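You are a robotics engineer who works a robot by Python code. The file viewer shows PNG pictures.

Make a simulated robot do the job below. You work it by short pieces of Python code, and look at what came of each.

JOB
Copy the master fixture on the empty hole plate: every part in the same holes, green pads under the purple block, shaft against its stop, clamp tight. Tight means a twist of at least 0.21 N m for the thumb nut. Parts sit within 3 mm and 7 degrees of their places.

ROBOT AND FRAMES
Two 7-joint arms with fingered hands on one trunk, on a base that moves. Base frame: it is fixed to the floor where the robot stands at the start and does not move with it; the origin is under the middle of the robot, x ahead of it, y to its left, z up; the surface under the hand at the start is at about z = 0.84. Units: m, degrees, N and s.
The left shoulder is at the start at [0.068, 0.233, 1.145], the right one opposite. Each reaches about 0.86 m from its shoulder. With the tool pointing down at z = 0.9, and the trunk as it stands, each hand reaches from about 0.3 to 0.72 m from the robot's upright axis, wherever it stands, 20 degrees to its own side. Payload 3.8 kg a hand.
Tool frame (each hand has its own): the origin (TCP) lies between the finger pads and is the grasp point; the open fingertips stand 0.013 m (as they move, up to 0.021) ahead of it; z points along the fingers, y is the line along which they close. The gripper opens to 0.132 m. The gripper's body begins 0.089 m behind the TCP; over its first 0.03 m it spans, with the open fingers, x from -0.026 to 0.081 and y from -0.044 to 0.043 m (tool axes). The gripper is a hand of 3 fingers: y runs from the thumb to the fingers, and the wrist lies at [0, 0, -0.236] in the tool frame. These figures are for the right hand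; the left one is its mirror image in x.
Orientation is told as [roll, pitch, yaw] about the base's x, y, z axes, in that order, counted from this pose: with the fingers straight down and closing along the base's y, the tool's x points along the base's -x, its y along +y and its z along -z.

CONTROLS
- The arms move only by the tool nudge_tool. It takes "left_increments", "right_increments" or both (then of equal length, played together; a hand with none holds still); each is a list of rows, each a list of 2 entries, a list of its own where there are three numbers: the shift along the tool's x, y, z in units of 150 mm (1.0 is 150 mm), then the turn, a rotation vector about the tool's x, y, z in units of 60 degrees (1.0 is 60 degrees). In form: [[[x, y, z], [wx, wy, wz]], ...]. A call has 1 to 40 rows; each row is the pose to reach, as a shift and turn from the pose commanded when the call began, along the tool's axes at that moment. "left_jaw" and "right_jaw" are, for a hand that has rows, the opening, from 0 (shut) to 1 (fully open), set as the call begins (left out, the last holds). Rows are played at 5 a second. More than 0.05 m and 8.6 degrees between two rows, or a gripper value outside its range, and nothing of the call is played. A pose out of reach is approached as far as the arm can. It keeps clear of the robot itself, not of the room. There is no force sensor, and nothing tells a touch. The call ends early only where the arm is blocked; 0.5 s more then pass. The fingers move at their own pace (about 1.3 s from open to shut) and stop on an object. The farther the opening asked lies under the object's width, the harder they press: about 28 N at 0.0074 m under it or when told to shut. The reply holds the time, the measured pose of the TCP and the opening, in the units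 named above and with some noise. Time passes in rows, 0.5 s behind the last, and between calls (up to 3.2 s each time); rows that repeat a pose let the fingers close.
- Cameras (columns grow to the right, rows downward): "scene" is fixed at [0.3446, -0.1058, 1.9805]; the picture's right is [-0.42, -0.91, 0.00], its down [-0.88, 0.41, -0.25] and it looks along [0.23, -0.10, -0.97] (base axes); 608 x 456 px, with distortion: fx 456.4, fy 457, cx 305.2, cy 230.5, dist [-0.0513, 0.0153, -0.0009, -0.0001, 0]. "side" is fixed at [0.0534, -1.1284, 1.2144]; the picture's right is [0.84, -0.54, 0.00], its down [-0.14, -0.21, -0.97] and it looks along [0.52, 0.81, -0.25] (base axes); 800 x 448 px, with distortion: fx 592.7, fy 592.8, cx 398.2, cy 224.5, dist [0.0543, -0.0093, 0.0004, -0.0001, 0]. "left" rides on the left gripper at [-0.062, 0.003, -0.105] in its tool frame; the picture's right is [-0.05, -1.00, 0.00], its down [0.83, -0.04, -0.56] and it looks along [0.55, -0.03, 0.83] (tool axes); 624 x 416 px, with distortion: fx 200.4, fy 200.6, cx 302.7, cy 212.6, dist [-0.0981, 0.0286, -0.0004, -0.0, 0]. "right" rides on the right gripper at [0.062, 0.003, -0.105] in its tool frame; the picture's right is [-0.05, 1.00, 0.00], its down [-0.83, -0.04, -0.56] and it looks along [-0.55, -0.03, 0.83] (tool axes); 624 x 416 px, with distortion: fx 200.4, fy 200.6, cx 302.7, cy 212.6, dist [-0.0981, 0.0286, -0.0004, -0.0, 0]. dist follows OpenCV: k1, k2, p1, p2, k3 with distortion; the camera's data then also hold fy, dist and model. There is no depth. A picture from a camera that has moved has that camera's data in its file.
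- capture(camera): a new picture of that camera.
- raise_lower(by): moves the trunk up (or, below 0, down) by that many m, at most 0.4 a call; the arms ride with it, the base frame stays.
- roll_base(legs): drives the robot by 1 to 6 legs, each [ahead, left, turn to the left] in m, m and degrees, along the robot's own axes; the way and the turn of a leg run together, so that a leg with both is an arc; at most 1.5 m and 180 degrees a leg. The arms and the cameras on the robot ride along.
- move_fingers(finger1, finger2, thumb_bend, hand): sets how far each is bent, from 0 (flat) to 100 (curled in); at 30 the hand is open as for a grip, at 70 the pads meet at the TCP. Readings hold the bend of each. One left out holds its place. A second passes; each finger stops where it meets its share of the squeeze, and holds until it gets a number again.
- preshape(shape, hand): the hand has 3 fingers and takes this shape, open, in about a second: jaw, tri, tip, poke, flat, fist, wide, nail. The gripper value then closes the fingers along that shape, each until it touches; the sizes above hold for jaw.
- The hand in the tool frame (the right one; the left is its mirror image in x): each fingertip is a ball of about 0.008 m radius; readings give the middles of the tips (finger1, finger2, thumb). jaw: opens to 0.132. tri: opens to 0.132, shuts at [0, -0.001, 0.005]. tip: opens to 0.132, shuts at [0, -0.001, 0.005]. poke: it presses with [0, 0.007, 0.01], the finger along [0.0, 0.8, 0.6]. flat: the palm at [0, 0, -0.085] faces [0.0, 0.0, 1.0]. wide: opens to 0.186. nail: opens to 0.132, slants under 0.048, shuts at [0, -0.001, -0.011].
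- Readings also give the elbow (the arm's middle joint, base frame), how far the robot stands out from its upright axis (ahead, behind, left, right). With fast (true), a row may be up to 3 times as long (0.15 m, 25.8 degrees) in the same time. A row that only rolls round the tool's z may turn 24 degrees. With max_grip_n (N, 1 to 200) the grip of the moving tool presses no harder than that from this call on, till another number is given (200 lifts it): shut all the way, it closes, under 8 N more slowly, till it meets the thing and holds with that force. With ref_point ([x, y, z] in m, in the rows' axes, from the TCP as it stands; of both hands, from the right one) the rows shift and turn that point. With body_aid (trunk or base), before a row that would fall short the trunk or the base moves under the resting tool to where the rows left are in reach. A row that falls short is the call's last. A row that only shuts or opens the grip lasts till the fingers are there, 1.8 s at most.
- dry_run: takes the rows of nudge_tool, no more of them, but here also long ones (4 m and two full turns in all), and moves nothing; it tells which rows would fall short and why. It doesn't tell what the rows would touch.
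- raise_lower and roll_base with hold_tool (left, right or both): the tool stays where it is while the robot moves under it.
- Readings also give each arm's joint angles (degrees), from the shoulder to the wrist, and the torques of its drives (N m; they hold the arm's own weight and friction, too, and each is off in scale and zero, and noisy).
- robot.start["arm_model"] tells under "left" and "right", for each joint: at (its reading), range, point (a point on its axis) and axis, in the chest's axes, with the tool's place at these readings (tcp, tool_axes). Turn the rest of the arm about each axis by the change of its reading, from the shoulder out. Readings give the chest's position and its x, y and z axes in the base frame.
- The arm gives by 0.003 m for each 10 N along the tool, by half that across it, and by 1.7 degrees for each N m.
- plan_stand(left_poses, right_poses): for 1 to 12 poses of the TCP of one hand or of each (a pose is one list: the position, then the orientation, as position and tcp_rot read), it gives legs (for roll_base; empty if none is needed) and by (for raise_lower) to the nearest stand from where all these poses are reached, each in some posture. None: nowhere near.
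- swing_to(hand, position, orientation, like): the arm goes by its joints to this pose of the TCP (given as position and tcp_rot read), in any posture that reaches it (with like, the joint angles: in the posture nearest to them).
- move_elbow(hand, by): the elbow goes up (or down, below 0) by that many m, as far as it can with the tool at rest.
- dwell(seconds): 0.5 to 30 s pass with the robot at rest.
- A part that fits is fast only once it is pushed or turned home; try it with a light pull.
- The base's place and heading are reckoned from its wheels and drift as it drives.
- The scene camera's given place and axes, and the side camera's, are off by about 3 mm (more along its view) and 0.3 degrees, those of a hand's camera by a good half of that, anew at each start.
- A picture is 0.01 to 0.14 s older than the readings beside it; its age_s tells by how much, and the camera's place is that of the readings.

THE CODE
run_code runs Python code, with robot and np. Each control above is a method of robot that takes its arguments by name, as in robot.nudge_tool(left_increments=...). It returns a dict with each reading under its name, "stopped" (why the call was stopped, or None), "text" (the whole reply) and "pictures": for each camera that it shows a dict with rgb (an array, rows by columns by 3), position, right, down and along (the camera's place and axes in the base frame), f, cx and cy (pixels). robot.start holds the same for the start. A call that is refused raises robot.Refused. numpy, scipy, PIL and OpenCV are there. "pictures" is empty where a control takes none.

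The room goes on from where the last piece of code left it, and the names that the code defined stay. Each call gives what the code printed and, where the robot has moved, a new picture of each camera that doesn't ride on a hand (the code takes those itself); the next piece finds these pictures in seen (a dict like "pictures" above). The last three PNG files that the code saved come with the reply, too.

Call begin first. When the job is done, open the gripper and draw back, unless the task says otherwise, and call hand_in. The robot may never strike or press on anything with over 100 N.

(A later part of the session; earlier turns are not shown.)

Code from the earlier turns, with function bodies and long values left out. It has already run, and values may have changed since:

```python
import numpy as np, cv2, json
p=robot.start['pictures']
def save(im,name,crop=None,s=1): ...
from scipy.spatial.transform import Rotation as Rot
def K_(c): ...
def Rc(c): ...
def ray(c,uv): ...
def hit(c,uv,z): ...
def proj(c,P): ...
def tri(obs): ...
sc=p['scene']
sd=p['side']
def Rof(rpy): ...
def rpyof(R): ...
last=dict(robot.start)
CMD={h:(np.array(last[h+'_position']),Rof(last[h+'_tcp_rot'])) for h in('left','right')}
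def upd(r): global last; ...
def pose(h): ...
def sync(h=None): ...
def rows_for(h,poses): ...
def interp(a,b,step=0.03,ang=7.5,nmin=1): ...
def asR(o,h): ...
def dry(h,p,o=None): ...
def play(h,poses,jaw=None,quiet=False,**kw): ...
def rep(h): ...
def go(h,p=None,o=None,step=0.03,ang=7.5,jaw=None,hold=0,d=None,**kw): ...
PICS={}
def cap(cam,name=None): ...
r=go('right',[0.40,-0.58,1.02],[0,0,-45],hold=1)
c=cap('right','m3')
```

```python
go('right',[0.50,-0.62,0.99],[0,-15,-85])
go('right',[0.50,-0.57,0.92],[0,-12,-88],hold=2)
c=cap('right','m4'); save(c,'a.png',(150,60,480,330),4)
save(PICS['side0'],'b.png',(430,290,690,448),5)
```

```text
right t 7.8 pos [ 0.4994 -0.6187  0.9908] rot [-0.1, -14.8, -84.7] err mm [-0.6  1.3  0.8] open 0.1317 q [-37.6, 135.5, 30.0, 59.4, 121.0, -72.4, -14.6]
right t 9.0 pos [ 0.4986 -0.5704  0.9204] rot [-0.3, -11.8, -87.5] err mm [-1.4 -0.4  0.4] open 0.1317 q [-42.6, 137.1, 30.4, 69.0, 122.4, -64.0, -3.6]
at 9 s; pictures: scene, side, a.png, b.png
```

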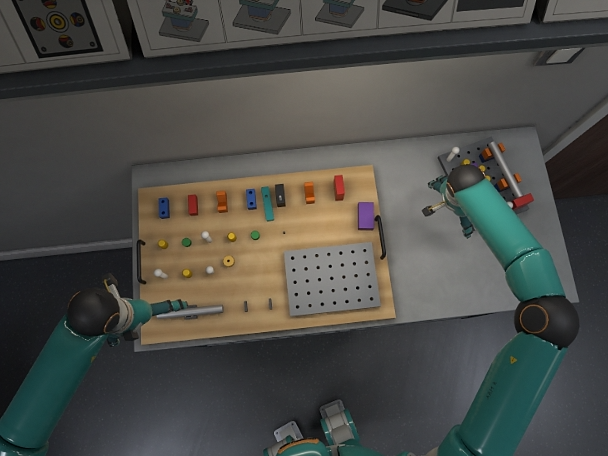

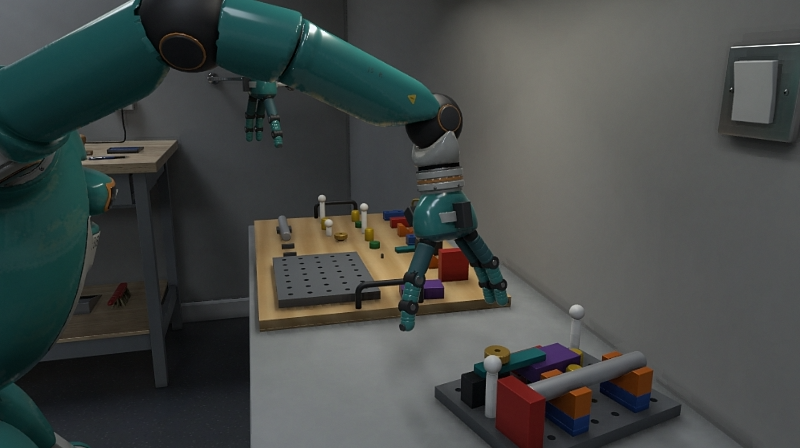

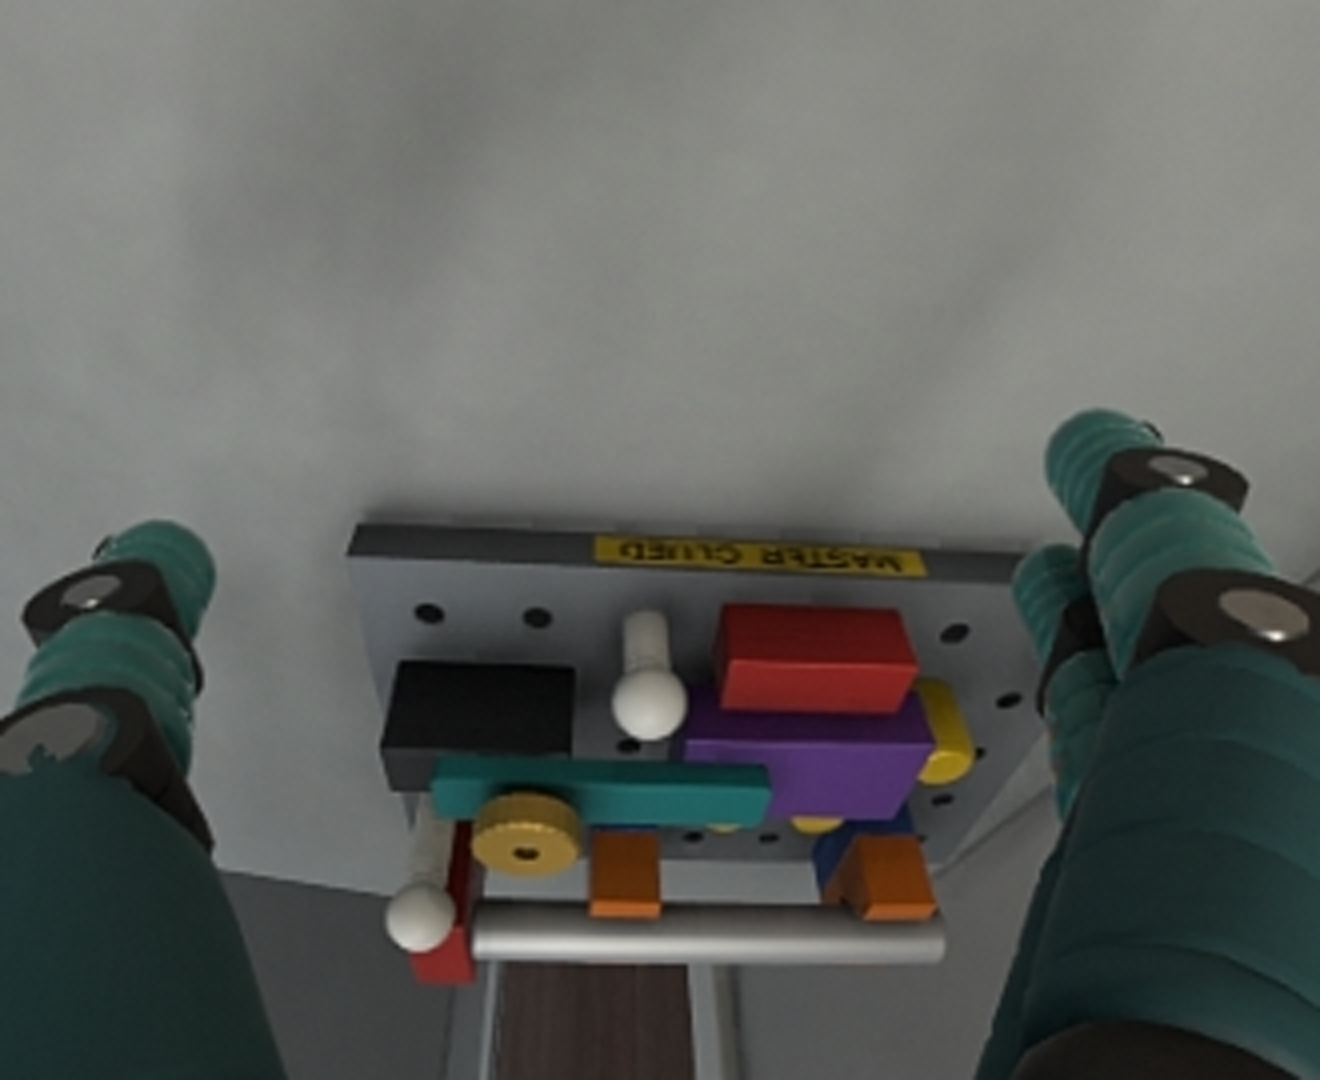

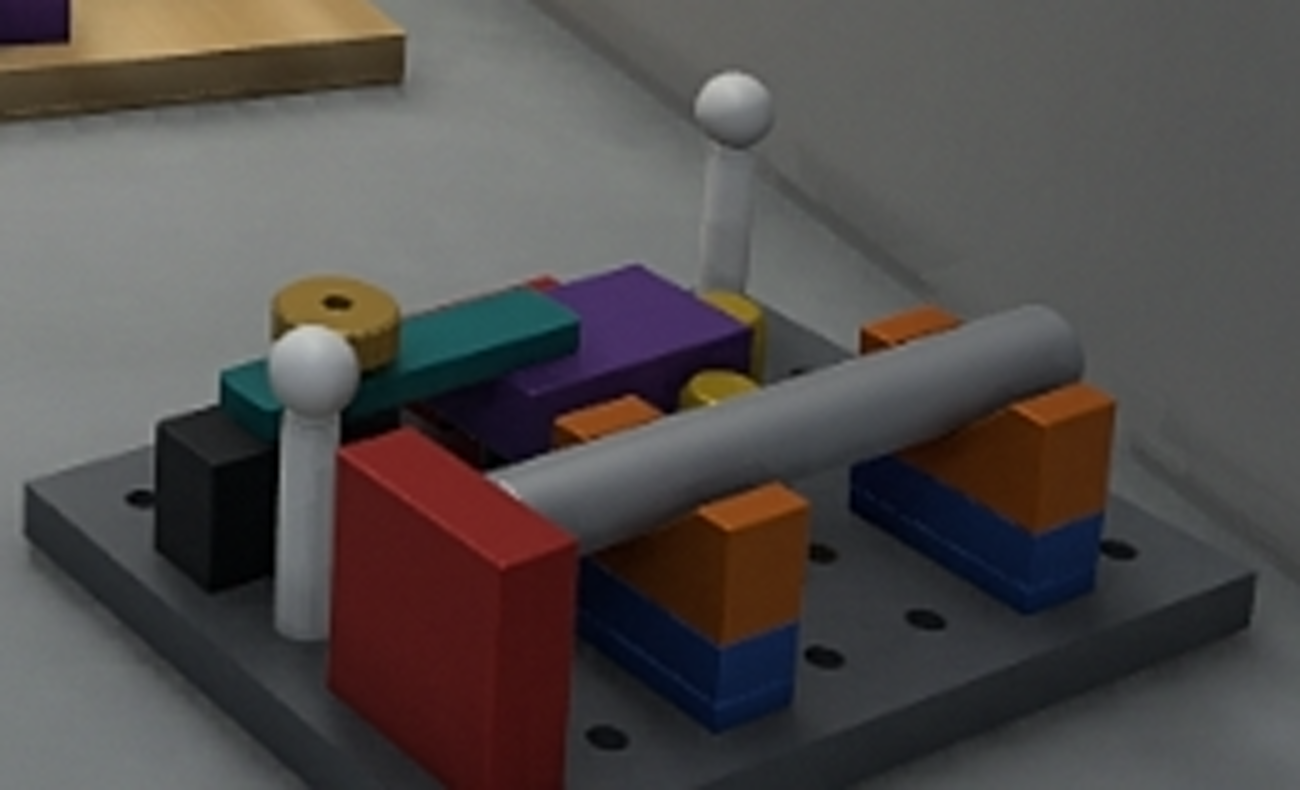

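```python
go('right',[0.49,-0.60,0.99],[0,-10,-70])
go('right',[0.49,-0.70,0.985],[0,-8,-20],hold=2)
c=cap('right','m5'); save(c,'a.png',(100,0,520,300),3)
go('right',[0.50,-0.66,0.975],[0,-5,-75],hold=2)
c=cap('right','m6'); save(c,'b.png',(100,0,520,300),3)
```

```text
right t 10.1 pos [ 0.4877 -0.5999  0.9907] rot [-0.1, -9.6, -69.9] err mm [-2.3  0.1  0.7] open 0.1317 q [-34.0, 130.0, 32.8, 64.7, 120.2, -73.9, -28.0]
!! None ['right hand out of reach, approached as far as the arm can: row 7 (row 7: joint 1, 5 at its end (1 is at the shoulder); short by 0.006 m and 3.0 degrees)']
right t 11.9 pos [ 0.4882 -0.6948  0.9862] rot [-0.1, -8.0, -22.3] err mm [0. 0. 0.] open 0.1317 q [-67.4, 141.0, 31.7, 16.0, 159.4, -82.2, -110.3]
right t 14.1 pos [ 0.5024 -0.6588  0.9737] rot [-0.1, -5.2, -75.2] err mm [ 2.4  1.2 -1.3] open 0.1317 q [-62.0, 141.6, 40.3, 25.7, 141.7, -82.1, -47.3]
at 14 s; pictures: scene, side, a.png, b.png
```

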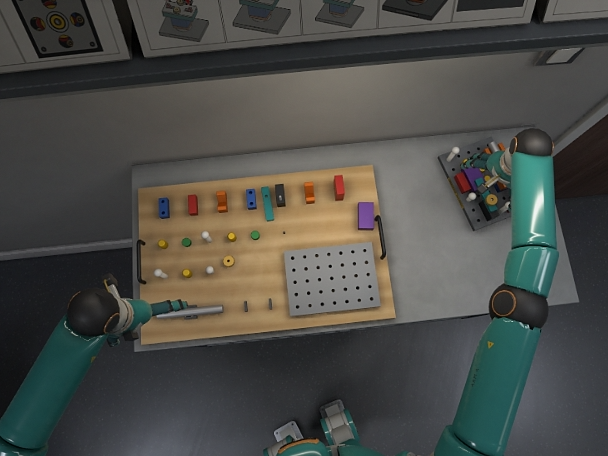

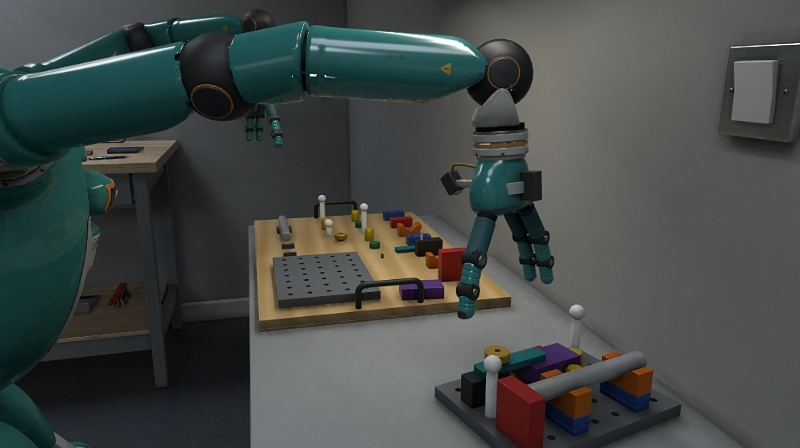

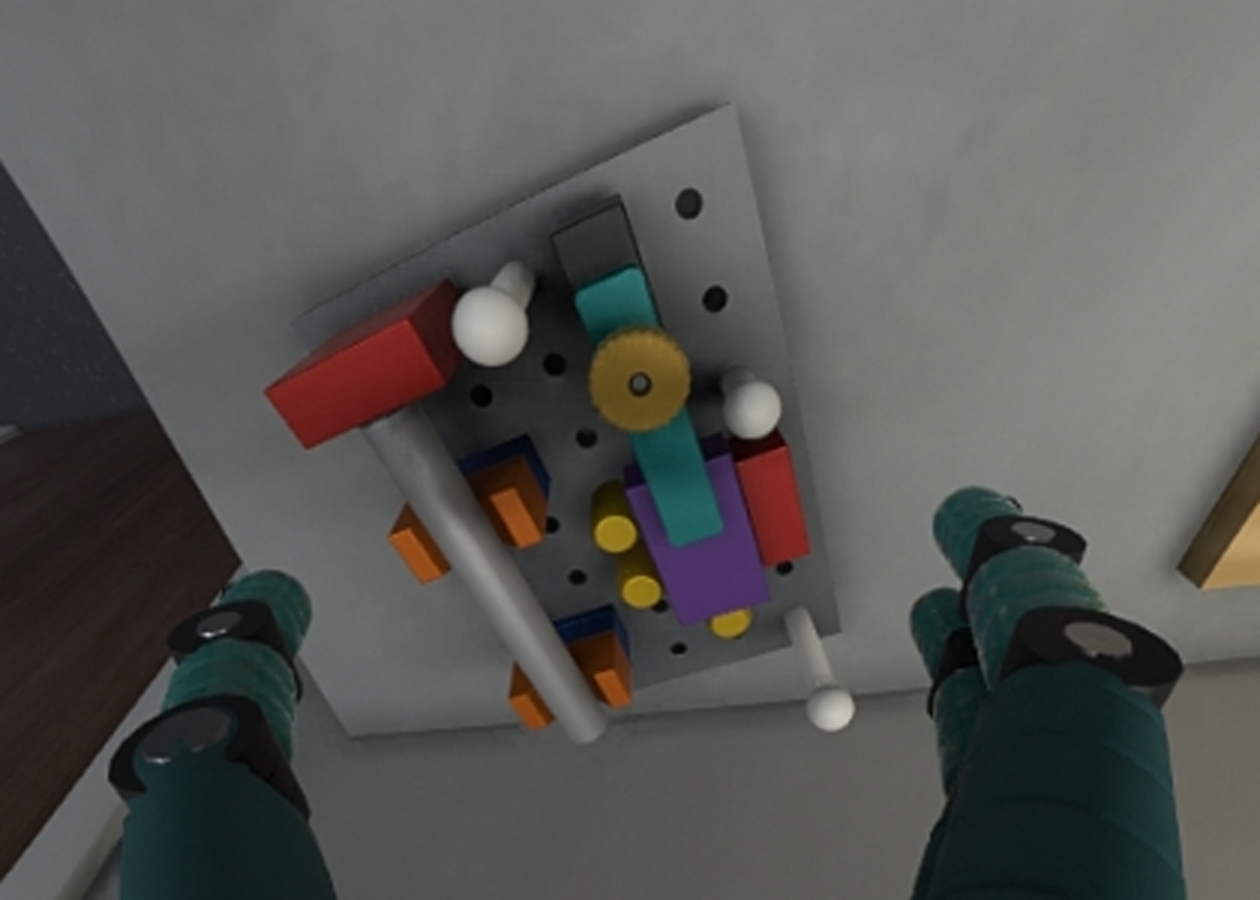

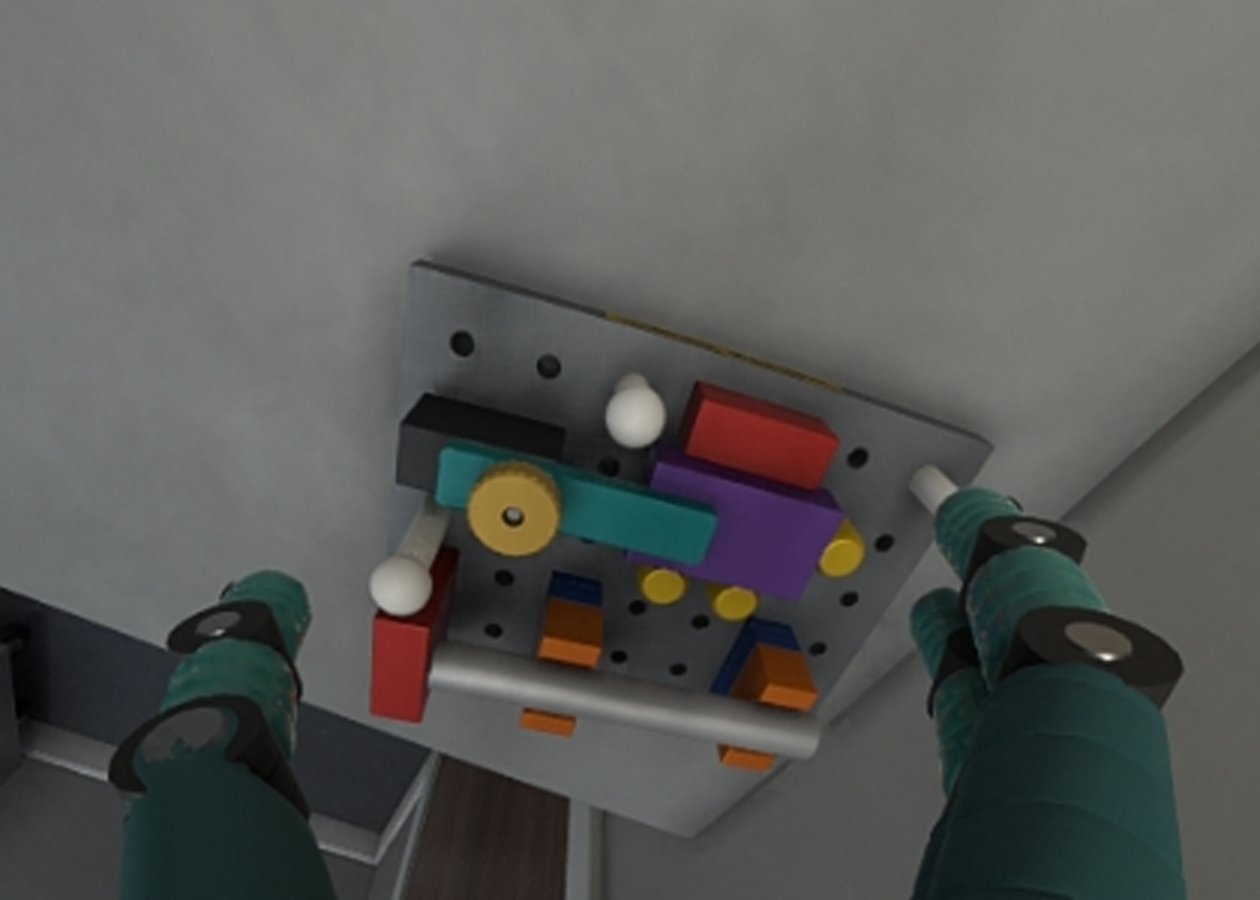

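```python
go('right',[0.45,-0.55,1.02],[0,0,-50])
go('right',[0.47,-0.24,0.98],[0,0,-19],hold=2)
c=cap('right','p1'); save(c,'a.png',None,2)
go('right',[0.36,-0.19,0.93],[0,-10,-19],hold=2)
c=cap('right','p2'); save(c,'b.png',None,2)
print(last['text'])
```

```text
right t 15.6 pos [ 0.4503 -0.5489  1.0193] rot [0.2, 0.2, -50.3] err mm [ 0.3  1.1 -0.7] open 0.1317 q [-19.1, 123.2, 30.7, 73.8, 121.0, -85.4, -42.9]
right t 18.4 pos [ 0.4723 -0.2377  0.9806] rot [-0.2, 0.0, -19.0] err mm [2.3 2.3 0.6] open 0.1317 q [-36.4, 145.9, 57.8, 98.9, 121.6, -71.7, -27.3]
right t 19.9 pos [ 0.362  -0.1893  0.9314] rot [0.4, -10.0, -19.2] err mm [2.  0.7 1.4] open 0.1317 q [-32.4, 143.9, 57.8, 133.5, 98.9, -60.6, 10.8]
taken
at 20 s; pictures: scene, side, a.png, b.png
```

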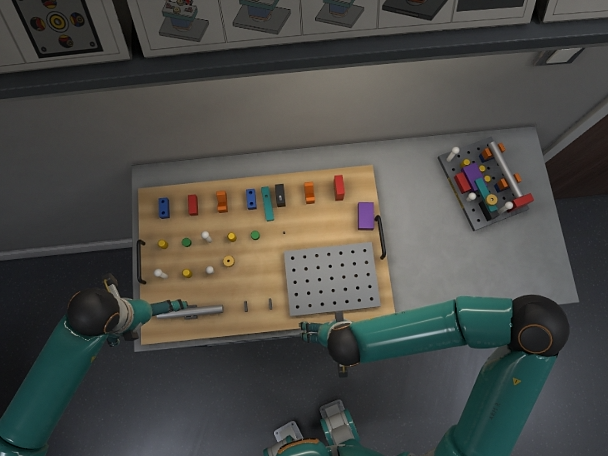

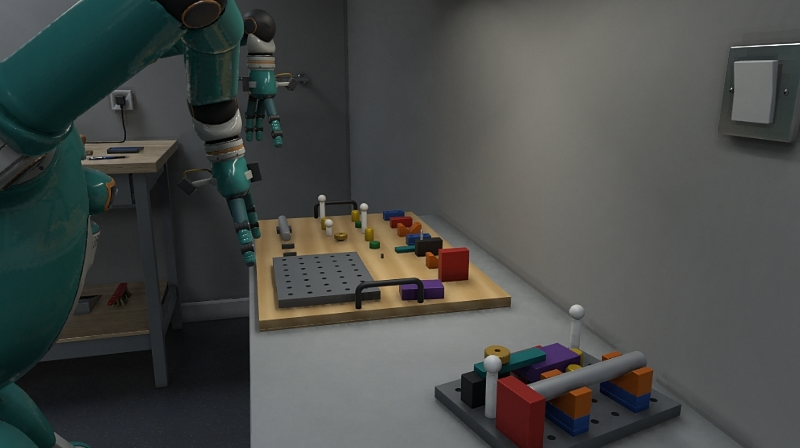

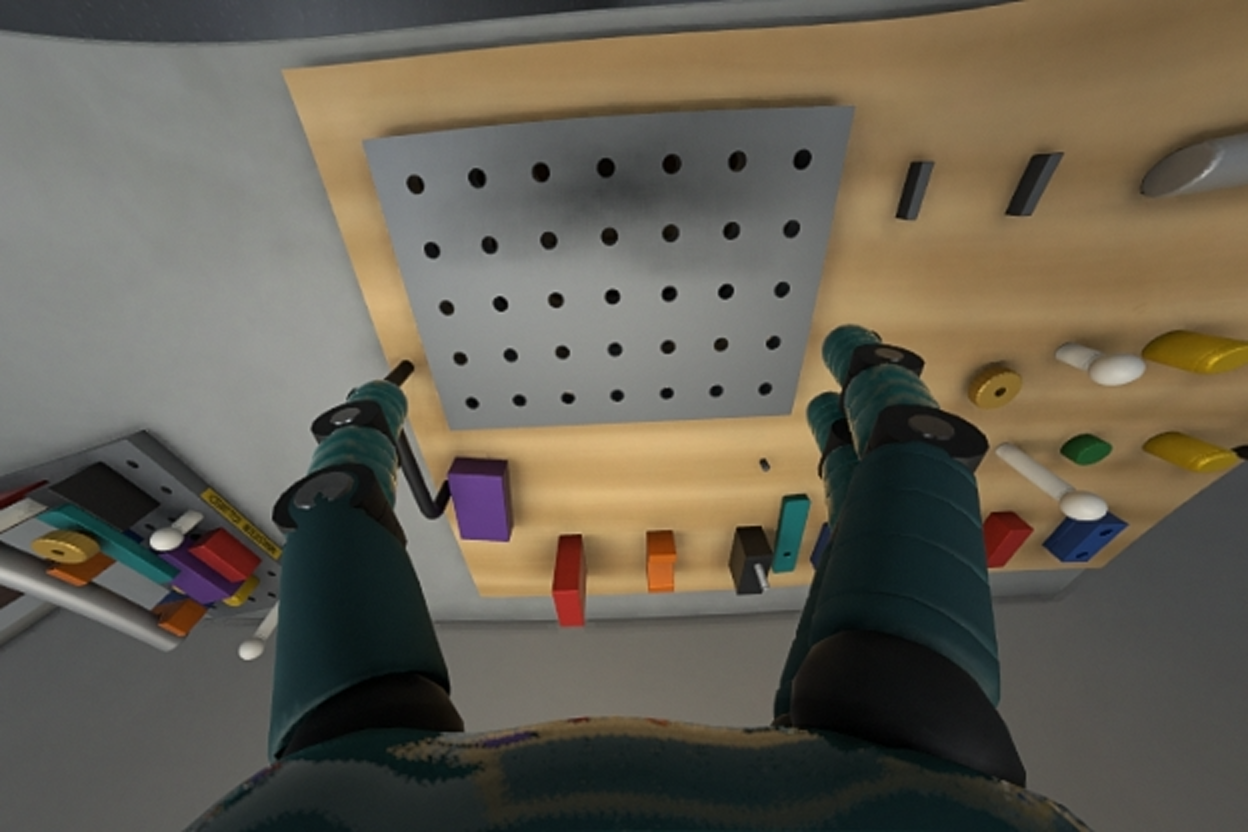

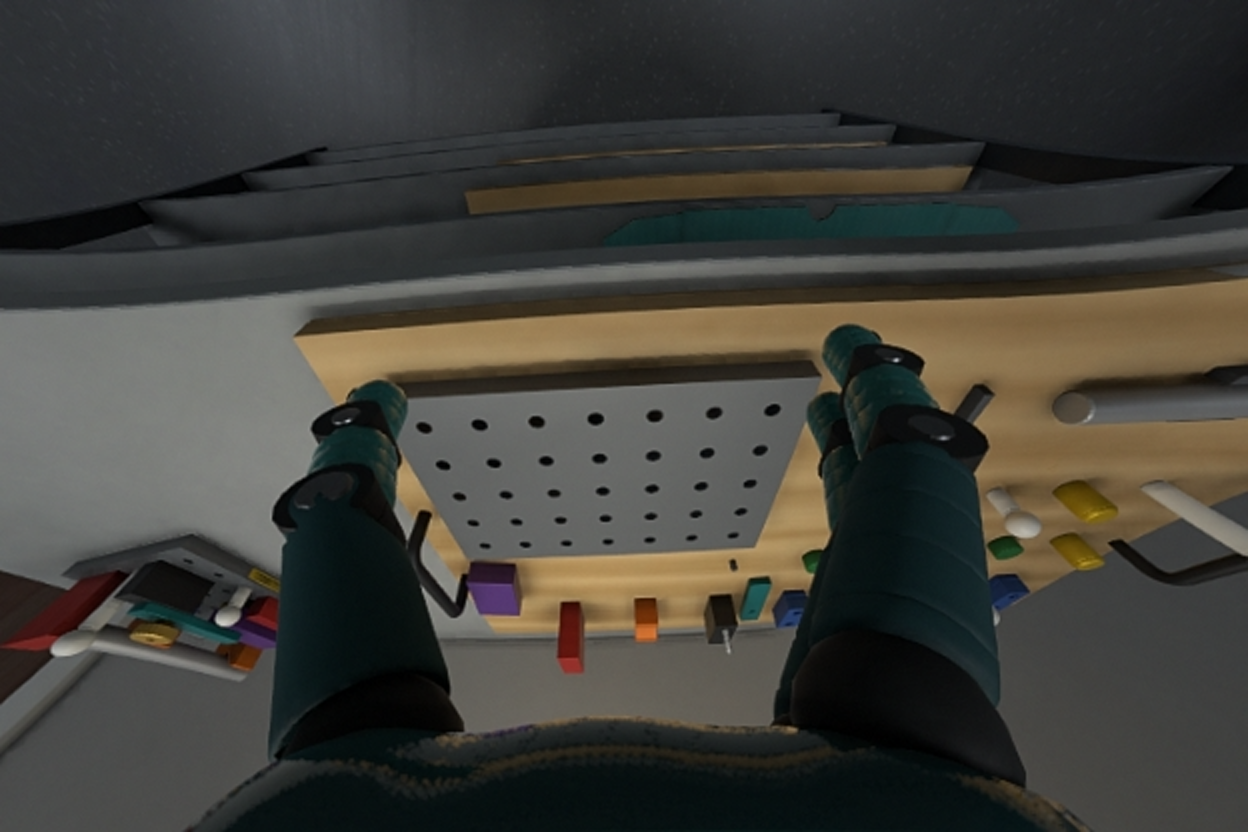

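```python
r=robot.capture(camera='right'); print(r.keys()); print({k:v for k,v in r['pictures']['right'].items() if k!='rgb'})
for i in range(5):
    upd(robot.dwell(seconds=0.5)); rep('right'); print(last['right_joint torques'])
    c=cap('right'); P,R=pose('right'); print(R.T@(c['position']-P), (R.T@Rc(c)).ravel())
```

```text
dict_keys(['stopped', 'text', 'taken', 'pictures'])
{'position': array([ 0.288 , -0.1605,  1.024 ]), 'right': array([0.3748, 0.9271, 0.0148]), 'down': array([ 0.6683, -0.2812,  0.6887]), 'along': array([ 0.6427, -0.2482, -0.7249]), 'f': 200.4, 'cx': 302.7, 'cy': 212.6, 'fy': 200.6, 'dist': array([-0.0981,  0.0286, -0.0004, -0.    ,  0.    ]), 'model': 'radial', 'age_s': 0.123}
right t 20.4 pos [ 0.3621 -0.1893  0.9314] rot [0.4, -9.9, -19.2] err mm [2.1 0.7 1.4] open 0.1317 q [-32.5, 143.8, 57.8, 133.5, 99.1, -60.7, 10.7]
[9.17, 0.04, 5.02, -2.42, 0.0, 0.02, -0.05]
[ 0.0621  0.0035 -0.1049] [-0.0509 -0.832  -0.5524  0.9987 -0.0417 -0.0292  0.0013 -0.5532  0.833 ]
right t 20.9 pos [ 0.3621 -0.1893  0.9314] rot [0.4, -9.9, -19.2] err mm [2.1 0.7 1.4] open 0.1317 q [-32.5, 143.8, 57.8, 133.5, 99.1, -60.7, 10.7]
[9.04, 0.42, 4.93, -2.48, 0.01, 0.02, -0.02]
[ 0.062   0.0036 -0.1049] [-0.051  -0.832  -0.5524  0.9987 -0.0418 -0.0293  0.0013 -0.5532  0.8331]
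right t 21.4 pos [ 0.3621 -0.1893  0.9314] rot [0.4, -9.9, -19.2] err mm [2.1 0.7 1.4] open 0.1317 q [-32.4, 143.8, 57.8, 133.5, 99.1, -60.7, 10.7]
[9.29, 0.8, 4.99, -2.42, -0.03, 0.02, -0.01]
[ 0.0621  0.0035 -0.1049] [-0.0509 -0.832  -0.5524  0.9987 -0.0417 -0.0292  0.0012 -0.5532  0.833 ]
right t 21.9 pos [ 0.3621 -0.1893  0.9314] rot [0.4, -9.9, -19.2] err mm [2.1 0.7 1.4] open 0.1317 q [-32.4, 143.8, 57.8, 133.5, 99.1, -60.7, 10.7]
[9.23, 0.98, 4.91, -2.61, -0.01, 0.01, -0.02]
[ 0.0621  0.0035 -0.1049] [-0.0508 -0.832  -0.5524  0.9987 -0.0417 -0.0291  0.0012 -0.5532  0.833 ]
right t 22.5 pos [ 0.3621 -0.1893  0.9314] rot [0.4, -9.9, -19.2] err mm [2.1 0.7 1.4] open 0.1317 q [-32.4, 143.8, 57.8, 133.5, 99.1, -60.7, 10.7]
[9.07, 0.74, 5.04, -2.58, 0.01, -0.01, -0.04]
[ 0.0621  0.0035 -0.1049] [-0.0508 -0.832  -0.5525  0.9987 -0.0416 -0.0291  0.0012 -0.5533  0.833 ]
at 22 s; pictures: scene, side
```

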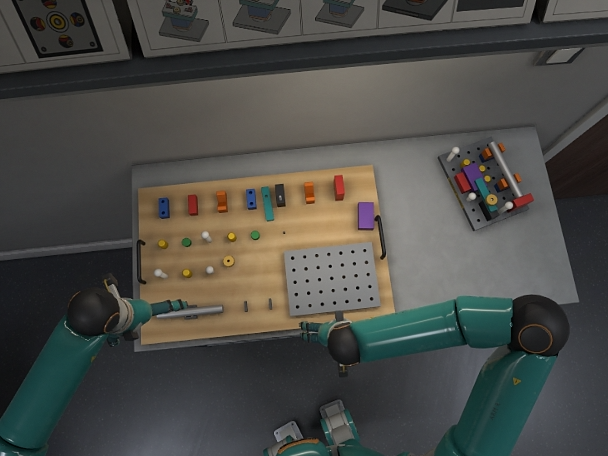

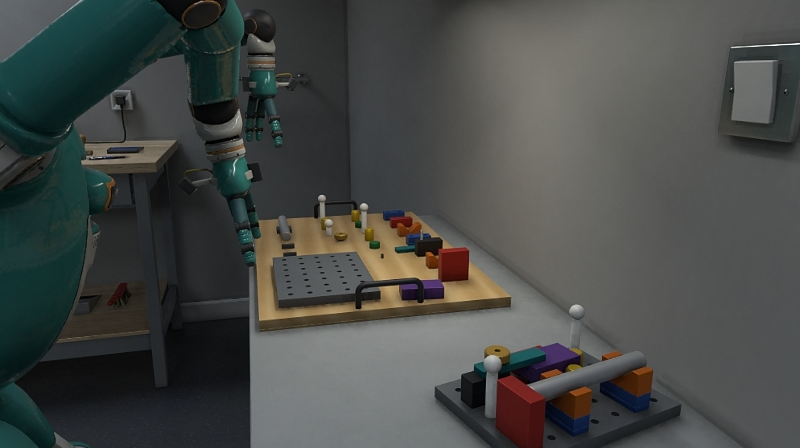

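```python
AM=robot.start['arm_model']
def chest():
    return np.array(last['chest position']),np.array(last['chest axes']).T
def fk(h,q,ch=None,full=False):
    m=AM[h]; dq=np.radians(np.array(q)-np.array(m['at']))
    R=np.eye(3); t=np.zeros(3); pts=[];axs=[]
    for i in range(7):
        a=np.array(m['axis'][i]);a=a/np.linalg.norm(a);pt=np.array(m['point'][i])
        pts.append(R@pt+t);axs.append(R@a)
        Ri=cv2.Rodrigues(a*dq[i])[0]
        t=R@(pt-Ri@pt)+t; R=R@Ri
    P=R@np.array(m['tcp'])+t; Rt=R@np.array(m['tool_axes']).T
    cp,cR=chest() if ch is None else ch
    P=cR@P+cp;Rt=cR@Rt
    if full:
        pts=np.array(pts)@cR.T+cp;axs=np.array(axs)@cR.T
        J=np.r_[np.cross(axs,P-pts).T,axs.T]
        return P,Rt,J,pts
    return P,Rt
print(fk('right',last['right_joint angles'])[0],rpyof(fk('right',last['right_joint angles'])[1]),pose('right')[0])
def settle(h,p=None,o=None,n=3,tol=0.0003,atol=0.25,axes=(1,1,1),quiet=True):
    p=CMD[h][0].copy() if p is None else np.array(p,float); R=asR(o,h)
    for i in range(n):
        pm,Rm=pose(h)
        e=(p-pm)*np.array(axes); ev=Rot.from_matrix(R@Rm.T).as_rotvec()
        if np.linalg.norm(e)<tol and np.degrees(np.linalg.norm(ev))<atol: break
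        tgt=(CMD[h][0]+e,Rot.from_rotvec(ev).as_matrix()@CMD[h][1])
        play(h,interp(CMD[h],tgt),quiet=True)
        CMD[h]=(p.copy(),R)
    if not quiet: rep(h)
def cap(cam,name=None):
    r=robot.capture(camera=cam)
    c=dict(r['pictures'][cam])
    if cam in('left','right'): c['tool']=pose(cam); c['cam']=cam
    if name: PICS[name]=c
    return c
CAL=[]
go('right',[0.42,-0.22,0.97],[0,0,-19])
for i,(pp,o) in enumerate([([0.47,-0.24,0.93],[0,0,-19]),([0.47,-0.24,0.93],[0,0,-70]),([0.47,-0.25,0.94],[0,0,-110]),([0.47,-0.24,0.95],[0,15,-50]),([0.47,-0.24,0.93],[0,0,25]),([0.47,-0.23,0.94],[0,0,70]),([0.46,-0.22,0.93],[12,10,0]),([0.46,-0.24,0.91],[-12,10,-20]),([0.50,-0.25,0.97],[0,-12,-20])]):
    go('right',pp,o,hold=2); upd(robot.dwell(seconds=0.5))
    CAL.append(cap('right','cal%d'%i))
m=np.vstack([np.hstack([c['rgb'] for c in CAL[i*3:i*3+3]]) for i in range(3)])
save(m,'a.png')
```

```text
[ 0.361  -0.19    0.9317] [  0.2867  -9.7734 -19.2085] [ 0.3621 -0.1893  0.9314]
right t 23.5 pos [ 0.4222 -0.2182  0.9703] rot [0.5, 0.1, -19.1] err mm [2.2 1.8 0.3] open 0.1317 q [-35.2, 142.2, 59.8, 111.5, 118.1, -69.5, -17.3]
right t 24.6 pos [ 0.4718 -0.2379  0.9301] rot [0.2, 0.0, -19.1] err mm [1.8 2.1 0.1] open 0.1317 q [-42.8, 146.4, 58.5, 100.6, 117.1, -66.0, -25.3]
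right t 27.1 pos [ 0.4719 -0.2381  0.9297] rot [-0.1, 0.1, -70.1] err mm [ 1.9  1.9 -0.3] open 0.1317 q [-42.3, 146.3, 58.5, 100.6, 117.3, -66.5, 25.8]
right t 29.3 pos [ 0.4718 -0.2496  0.9398] rot [0.1, 0.1, -110.0] err mm [ 1.8  0.4 -0.2] open 0.1317 q [-40.3, 145.3, 56.2, 100.6, 118.4, -66.4, 63.8]
right t 32.1 pos [ 0.4716 -0.2389  0.9504] rot [0.0, 15.3, -50.1] err mm [1.6 1.1 0.4] open 0.1317 q [-54.4, 144.3, 70.1, 88.1, 129.1, -75.7, -7.9]
right t 35.3 pos [ 0.4709 -0.2389  0.93  ] rot [0.0, 0.0, 24.8] err mm [0.9 1.1 0. ] open 0.1317 q [-53.1, 144.0, 72.0, 100.3, 110.3, -72.2, -66.1]
right t 37.5 pos [ 0.4717 -0.2284  0.9413] rot [0.0, -0.1, 70.2] err mm [1.7 1.6 1.3] open 0.1317 q [-53.5, 145.0, 73.6, 99.8, 110.6, -73.3, -110.6]
right t 40.6 pos [ 0.4612 -0.219   0.9301] rot [11.9, 10.2, 0.0] err mm [1.2 1.  0.1] open 0.1317 q [-53.1, 145.5, 67.6, 92.0, 129.5, -71.1, -54.2]
!! None ['right hand out of reach, approached as far as the arm can: row 2 (row 2: joint 1, 2 at its end (1 is at the shoulder); short by 0.004 m and 4.0 degrees)']
right t 42.0 pos [ 0.4621 -0.2265  0.9224] rot [3.2, 11.1, -7.7] err mm [0. 0. 0.] open 0.1317 q [-62.2, 145.8, 83.1, 92.1, 116.8, -81.5, -38.9]
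right t 43.8 pos [ 0.5001 -0.2491  0.9719] rot [0.3, -12.4, -20.0] err mm [0.1 0.9 1.9] open 0.1317 q [-52.5, 141.3, 77.0, 104.0, 98.6, -73.3, -15.5]
at 44 s; pictures: scene, side, a.png
```

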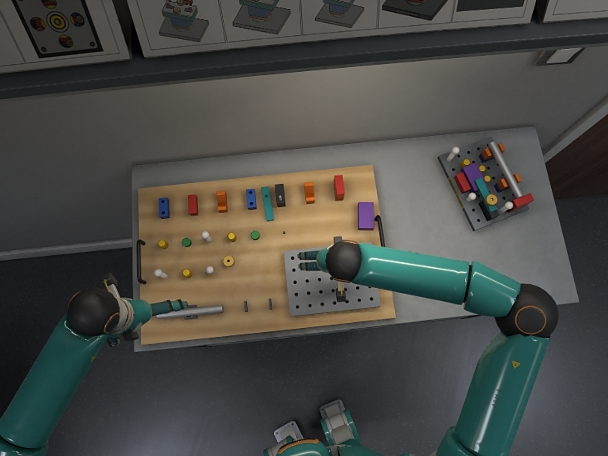

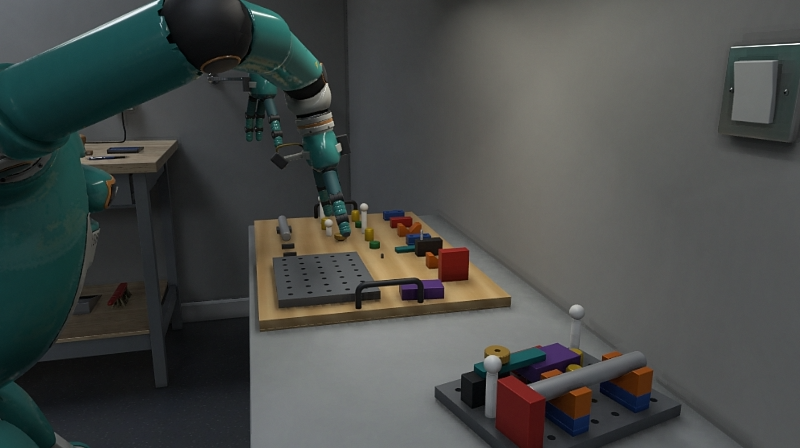

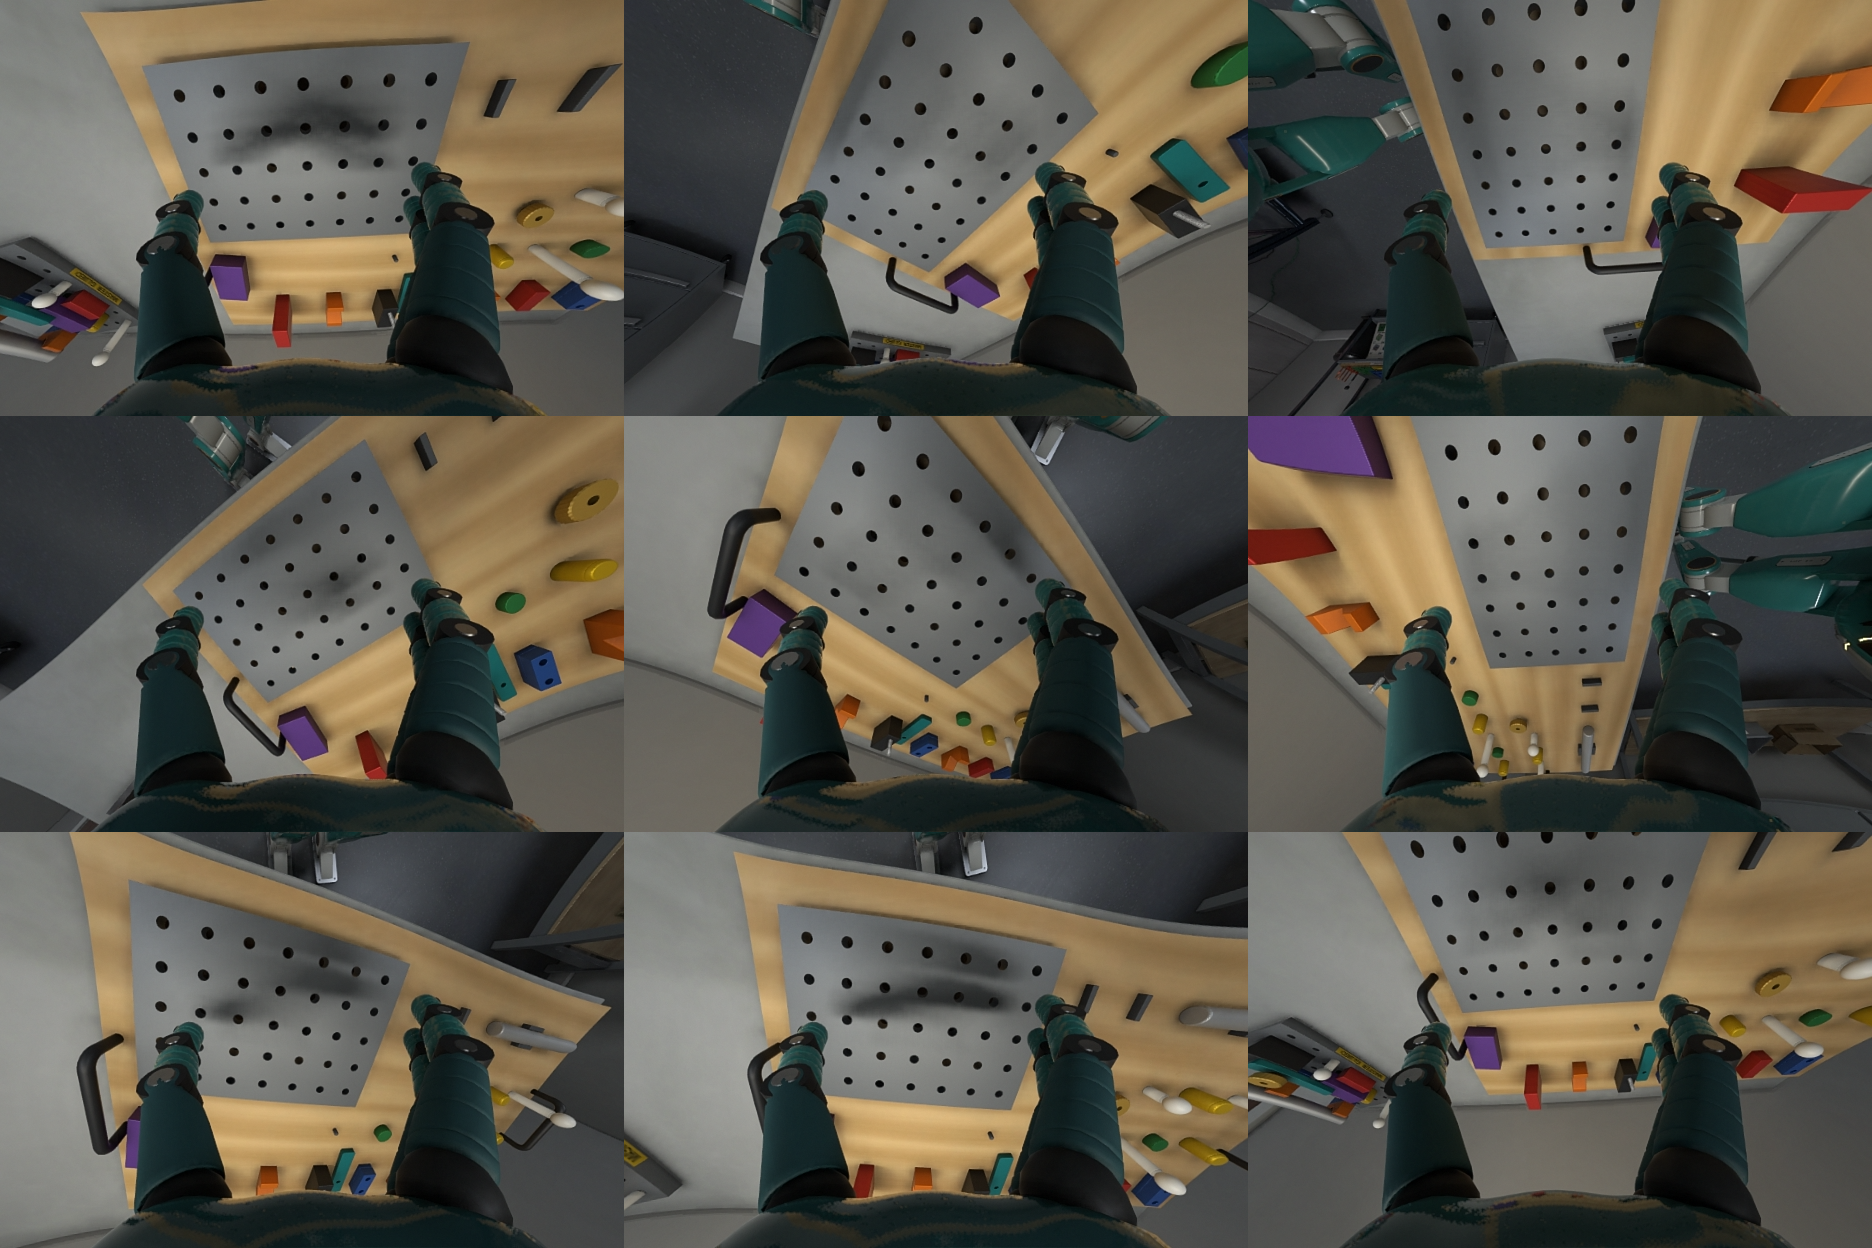

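```python
from scipy.optimize import least_squares
from scipy import ndimage as ndi
c=PICS['p1']
P00=hit(c,(802/2,159/2),0.852);P60=hit(c,(415/2,184/2),0.852);P04=hit(c,(765/2,389/2),0.852);P64=hit(c,(472/2,403/2),0.852)
print(P00,P60,P04,P64,np.linalg.norm(P00-P60)/6,np.linalg.norm(P00-P04)/4)
print(tri([(PICS['p1'],(802/2,159/2)),(PICS['p2'],(772/2,409/2)),(PICS['cal0'],(431,79))]))
# plate frame: origin centre hole, X = to the right along long side, Y = away from the robot
def plateT(pl):
    x,y,z,th=pl[:4]; return np.array([x,y,z]),Rot.from_euler('z',th,degrees=True).as_matrix()
ctr=(P00+P60+P04+P64)/4; dX=(P60-P00+P64-P04)
PL=[ctr[0],ctr[1],0.852,np.degrees(np.arctan2(dX[1],dX[0]))]; PITCH=0.03
print(PL)
def W(pl,X):  # plate coords -> world
    o,R=plateT(pl); return np.array(X,float)@R.T+o
def Winv(pl,P):
    o,R=plateT(pl); return (np.array(P,float)-o)@R
def hole(i,j,z=0): return np.array([(i-3)*PITCH,(j-2)*PITCH,z])
def sample(img,uv):
    return ndi.map_coordinates(img,[uv[...,1],uv[...,0]],order=1,mode='nearest')
def find_hole(c,Pw,rad=0.004,search=0.007,img=None):
    if img is None: img=c['rgb'][...,2].astype(float)
    uv0=proj(c,Pw)
    q=(Pw-c['position'])@Rc(c)
    if q[2]<0.02 or abs(q[0]/q[2])>1.7 or abs(q[1]/q[2])>1.3: return None
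    H,Wd=img.shape
    if not(10<uv0[0]<Wd-10 and 10<uv0[1]<H-10): return None
    g=np.arange(-search-rad-0.002,search+rad+0.002,0.0004)
    GX,GY=np.meshgrid(g,g)
    pts=np.stack([GX+Pw[0],GY+Pw[1],np.full_like(GX,Pw[2])],-1)
    uv=proj(c,pts.reshape(-1,3)).reshape(GX.shape+(2,))
    I=np.log(sample(img,uv)+8)
    n=int((rad+0.002)/0.0004);k=np.arange(-n,n+1)*0.0004;rr=np.hypot(*np.meshgrid(k,k))
    ker=-(rr<rad*0.85).astype(float)/np.sum(rr<rad*0.85)+((rr>rad*1.15)&(rr<rad+0.002))/np.sum((rr>rad*1.15)&(rr<rad+0.002))
    S=cv2.filter2D(I,-1,ker); S[np.hypot(GX,GY)>search]=-9
    a,b=np.unravel_index(np.argmax(S),S.shape)
    if S[a,b]<0.45: return None
    C=pts[a,b].copy()
    th=np.linspace(0,2*np.pi,32,endpoint=False); rs=np.linspace(rad*0.4,rad*1.7,40)
    for it in range(2):
        D=np.stack([np.cos(th),np.sin(th),0*th],-1)
        pp=C+D[:,None,:]*rs[None,:,None]
        prof=sample(img,proj(c,pp.reshape(-1,3)).reshape(32,40,2))
        lo=prof[:,:6].mean(1);hi=prof[:,-6:].mean(1)
        if np.min(hi-lo)<0.35*np.median(hi-lo) or np.median(hi-lo)<10: return None
        f=np.clip((prof-lo[:,None])/(hi-lo)[:,None],0,1)
        re=rs[-1]-f.mean(1)*(rs[-1]-rs[0])
        A=np.c_[np.cos(th),np.sin(th),np.ones(32)]
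        s=np.linalg.lstsq(A,re,rcond=None)[0]; C[:2]+=s[:2]
        res=np.std(re-A@s)
    if res>0.0003 or not(0.75*rad<s[2]<1.25*rad): return None
    return proj(c,C),s[2],C
OBS=[]
for c in CAL:
    o=[]
    for i in range(7):
        for j in range(5):
            f=find_hole(c,W(PL,hole(i,j)))
            if f: o.append((i,j,f[0],f[1]))
    OBS.append(o); print(len(o),np.mean([x[3] for x in o]))
```

```text
[ 0.4479 -0.1206  0.852 ] [ 0.3835 -0.3099  0.852 ] [ 0.5745 -0.1636  0.852 ] [ 0.5098 -0.3528  0.852 ] 0.03332114279228377 0.033422243430874285
(array([ 0.4451, -0.1286,  0.8728]), [array([ 0.44, -0.04]), array([0.5 , 0.22]), array([-1.41, -0.05])])
[np.float64(0.4789111535339664), np.float64(-0.23675756842849863), 0.852, np.float64(-108.84166388303305)]
14 0.00462771342937099
14 0.00467906463578871
8 0.004690277698894768
16 0.004519888788798128
14 0.004639182244748787
10 0.00467290320782343
16 0.004595405330184833
16 0.00459326972444784
18 0.0045214239157857295
at 44 s; pictures: none, as the robot has not moved
```

```python
c=PICS['p1']
P00=hit(c,(802/2,159/2),0.873);P60=hit(c,(415/2,184/2),0.873);P04=hit(c,(765/2,389/2),0.873);P64=hit(c,(472/2,403/2),0.873)
ctr=(P00+P60+P04+P64)/4; dX=(P60-P00+P64-P04)
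PL=[ctr[0],ctr[1],0.873,np.degrees(np.arctan2(dX[1],dX[0]))]
def detect(c,pl,holes=None,z=0,search=0.007):
    o=[]
    for (i,j) in (holes or [(i,j) for i in range(7) for j in range(5)]):
        f=find_hole(c,W(pl,hole(i,j,z)),search=search)
        if f: o.append((i,j,f[0],f[1]))
    return o
OBS=[detect(c,PL) for c in CAL]
print([len(o) for o in OBS],np.mean([x[3] for o in OBS for x in o]))
def corr(c,e):
    c2=dict(c); R=Rc(c); R2=R@Rot.from_rotvec(np.radians(e[3:6])).as_matrix()
    c2['position']=np.array(c['position'])+R@(np.array(e[:3])*1e-3); c2['right'],c2['down'],c2['along']=R2.T
    if len(e)>6:
        c2['f']=c['f']*(1+e[6]/100);c2['fy']=c['fy']*(1+e[6]/100);c2['cx']=c['cx']+e[7];c2['cy']=c['cy']+e[8]
    return c2
def resid(x,cams,obs,ret=False):
    out=[]
    for c,o in zip(cams,obs):
        X=np.array([[(i-3)*x[4],(j-2)*x[4],0] for i,j,_,_ in o])
        out.append(proj(corr(c,x[5:]),W(x[:4],X))-np.array([a[2] for a in o]))
    return out if ret else np.concatenate(out).ravel()
for ne in (6,9):
    s=least_squares(resid,np.r_[PL,0.03,np.zeros(ne)],args=(CAL,OBS),x_scale=np.r_[.001,.001,.001,.3,.0001,np.ones(ne)])
    print(s.x,'rms',np.sqrt(np.mean(s.fun**2)),'pitch',s.x[4]*1000)
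    print([np.round(r.mean(0),2) for r in resid(s.x,CAL,OBS,True)])
```

```text
[35, 33, 33, 34, 33, 35, 31, 33, 30] 0.004113251814369433
[   0.4721   -0.2348    0.8729 -108.7222    0.0296   -1.3221   -2.0564    4.1365   -0.2533    0.1608   -0.0333] rms 0.7627605618150121 pitch 29.568001536302383
[array([-0.6 , -0.81]), array([-0.48,  0.57]), array([-0.41, -0.35]), array([1.04, 1.  ]), array([1.42, 0.61]), array([-0.8 , -0.64]), array([ 0.9 , -0.79]), array([-0.9 ,  0.25]), array([0.14, 0.27])]
[   0.4721   -0.2348    0.8725 -108.6902    0.0297   -2.452    -2.497     2.6832   -0.3556   -0.0552   -0.0206    0.8248   -2.1145   -0.0163] rms 0.7450815799669057 pitch 29.664552347699317
[array([-0.57, -0.82]), array([-0.44,  0.55]), array([-0.4 , -0.32]), array([0.88, 0.96]), array([1.41, 0.61]), array([-0.85, -0.66]), array([ 0.88, -0.76]), array([-0.88,  0.26]), array([0.1 , 0.22])]
at 44 s; pictures: none, as the robot has not moved
```

```python
def pnp(c,o,pl,e0=np.zeros(6)):
    X=W(pl,np.array([hole(i,j) for i,j,_,_ in o])); U=np.array([a[2] for a in o])
    s=least_squares(lambda e:(proj(corr(c,e),X)-U).ravel(),e0)
    return s.x,np.sqrt(np.mean(s.fun**2))
s=least_squares(lambda x:resid(np.r_[x[:4],0.03,x[4:]],CAL,OBS),np.r_[PL,np.zeros(6)],x_scale=np.r_[.001,.001,.001,.3,np.ones(6)])
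print(s.x,np.sqrt(np.mean(s.fun**2)))
PL=list(s.x[:4]); ER=s.x[4:]
for c,o in zip(CAL,OBS):
    e,r=pnp(c,o,PL)
    c2=corr(c,e); c1=corr(c,ER)
    # implied TCP error
    Pt,Rt=c['tool']; tc=Rc(c1).T@(Pt-c1['position']); Pt2=c2['position']+Rc(c2)@tc
    print(np.round(e,2),'rms %.3f'%r,'tcp err',np.round((Pt2-Pt)*1000,2),'rot',np.round(np.degrees(Rot.from_matrix(Rc(c2)@Rc(c1).T).as_rotvec()),2))
```

```text
[   0.4721   -0.2347    0.8708 -108.7058   -1.2685   -2.8414    3.4268   -0.3372    0.1588   -0.057 ] 0.7702792355914568
[-1.   -2.5   3.12 -0.02 -0.08 -0.11] rms 0.062 tcp err [-0.5  -0.05  0.1 ] rot [-0.09  0.38 -0.09]
[-0.9  -1.57  3.93 -0.01 -0.08 -0.11] rms 0.063 tcp err [ 0.08 -0.76 -0.08] rot [ 0.25  0.32 -0.09]
[-1.2  -1.91  3.51  0.01  0.04 -0.06] rms 0.050 tcp err [-0.25 -0.13  0.07] rot [ 0.36 -0.04 -0.06]
[ 0.61 -0.46  3.83  0.02 -0.07 -0.17] rms 0.039 tcp err [ 2.14 -0.51  0.13] rot [0.13 0.42 0.03]
[ 0.08 -1.36  3.4  -0.02  0.13 -0.16] rms 0.050 tcp err [0.14 1.44 0.51] rot [-0.19  0.26  0.07]
[-1.13 -2.31  4.27  0.04 -0.06 -0.2 ] rms 0.053 tcp err [ 0.4   0.1  -0.82] rot [-0.45 -0.09  0.  ]
[ 0.45 -2.22  3.59  0.08 -0.11 -0.11] rms 0.057 tcp err [-0.07  1.19  0.02] rot [-0.23  0.44  0.02]
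[-0.73 -1.47  3.77  0.06 -0.23 -0.05] rms 0.082 tcp err [ 0.56 -0.37 -0.08] rot [-0.27  0.46 -0.13]
[-0.55 -1.05  3.49  0.    0.02 -0.13] rms 0.067 tcp err [0.89 0.09 0.75] rot [-0.    0.37 -0.04]
at 44 s; pictures: none, as the robot has not moved
```

```python
CP=[corr(c,pnp(c,o,PL)[0]) for c,o in zip(CAL,OBS)]
cmds=np.array([[0.47,-0.24,0.93],[0.47,-0.24,0.93],[0.47,-0.25,0.94],[0.47,-0.24,0.95],[0.47,-0.24,0.93],[0.47,-0.23,0.94],[0.46,-0.22,0.93]])
# rotation
def rr(x):
    return np.concatenate([np.degrees(Rot.from_matrix((Rot.from_rotvec(np.radians(x[:3])).as_matrix()@Rc(cp)).T@Rc(c)@Rot.from_rotvec(np.radians(x[3:])).as_matrix()).as_rotvec()) for c,cp in zip(CAL,CP)])
s=least_squares(rr,np.zeros(6)); print(s.x,np.std(s.fun)); 
for name,ref,idx in (('meas',[c['tool'][0] for c in CAL],range(9)),('cmd',cmds,range(7))):
    A=[];b=[]
    for k in idx:
        Rt=CAL[k]['tool'][1]
        A.append(np.c_[np.eye(3),Rt]); b.append(CP[k]['position']-ref[k]-Rt@np.array([0.062,0.0035,-0.105]))
    A=np.vstack(A);b=np.concatenate(b)*1000
    A2=np.r_[A,np.c_[np.zeros((3,3)),np.eye(3)*0.3]];b2=np.r_[b,0,0,0]
    x=np.linalg.lstsq(A2,b2,rcond=None)[0]; print(name,x); print(np.round((b-A@x).reshape(-1,3),2))
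```

```text
[ 0.0287  0.0105 -0.3401  0.024  -0.2073  0.1737] 0.05628813078076826
meas [ 0.6765  0.5636 -2.7509 -0.7926 -0.9918  0.7535]
[[-0.04 -0.6   0.21]
 [ 0.25 -0.53  0.26]
 [-0.28  0.49  0.31]
 [-0.25  0.3  -0.24]
 [ 0.49  0.51  0.21]
 [-0.36 -0.82 -0.93]
 [ 0.38  0.78 -0.1 ]
 [ 0.21 -0.06  0.2 ]
 [-0.39 -0.06  0.07]]
cmd [ 2.1773  1.6576 -2.4218 -0.7946 -0.6783  0.9178]
[[ 0.15  0.11  0.14]
 [ 0.15  0.17 -0.  ]
 [-0.48 -0.3  -0.05]
 [-0.26  0.17 -0.11]
 [ 0.12  0.23  0.15]
 [ 0.13 -0.62  0.1 ]
 [ 0.19  0.24 -0.23]]
at 44 s; pictures: none, as the robot has not moved
```

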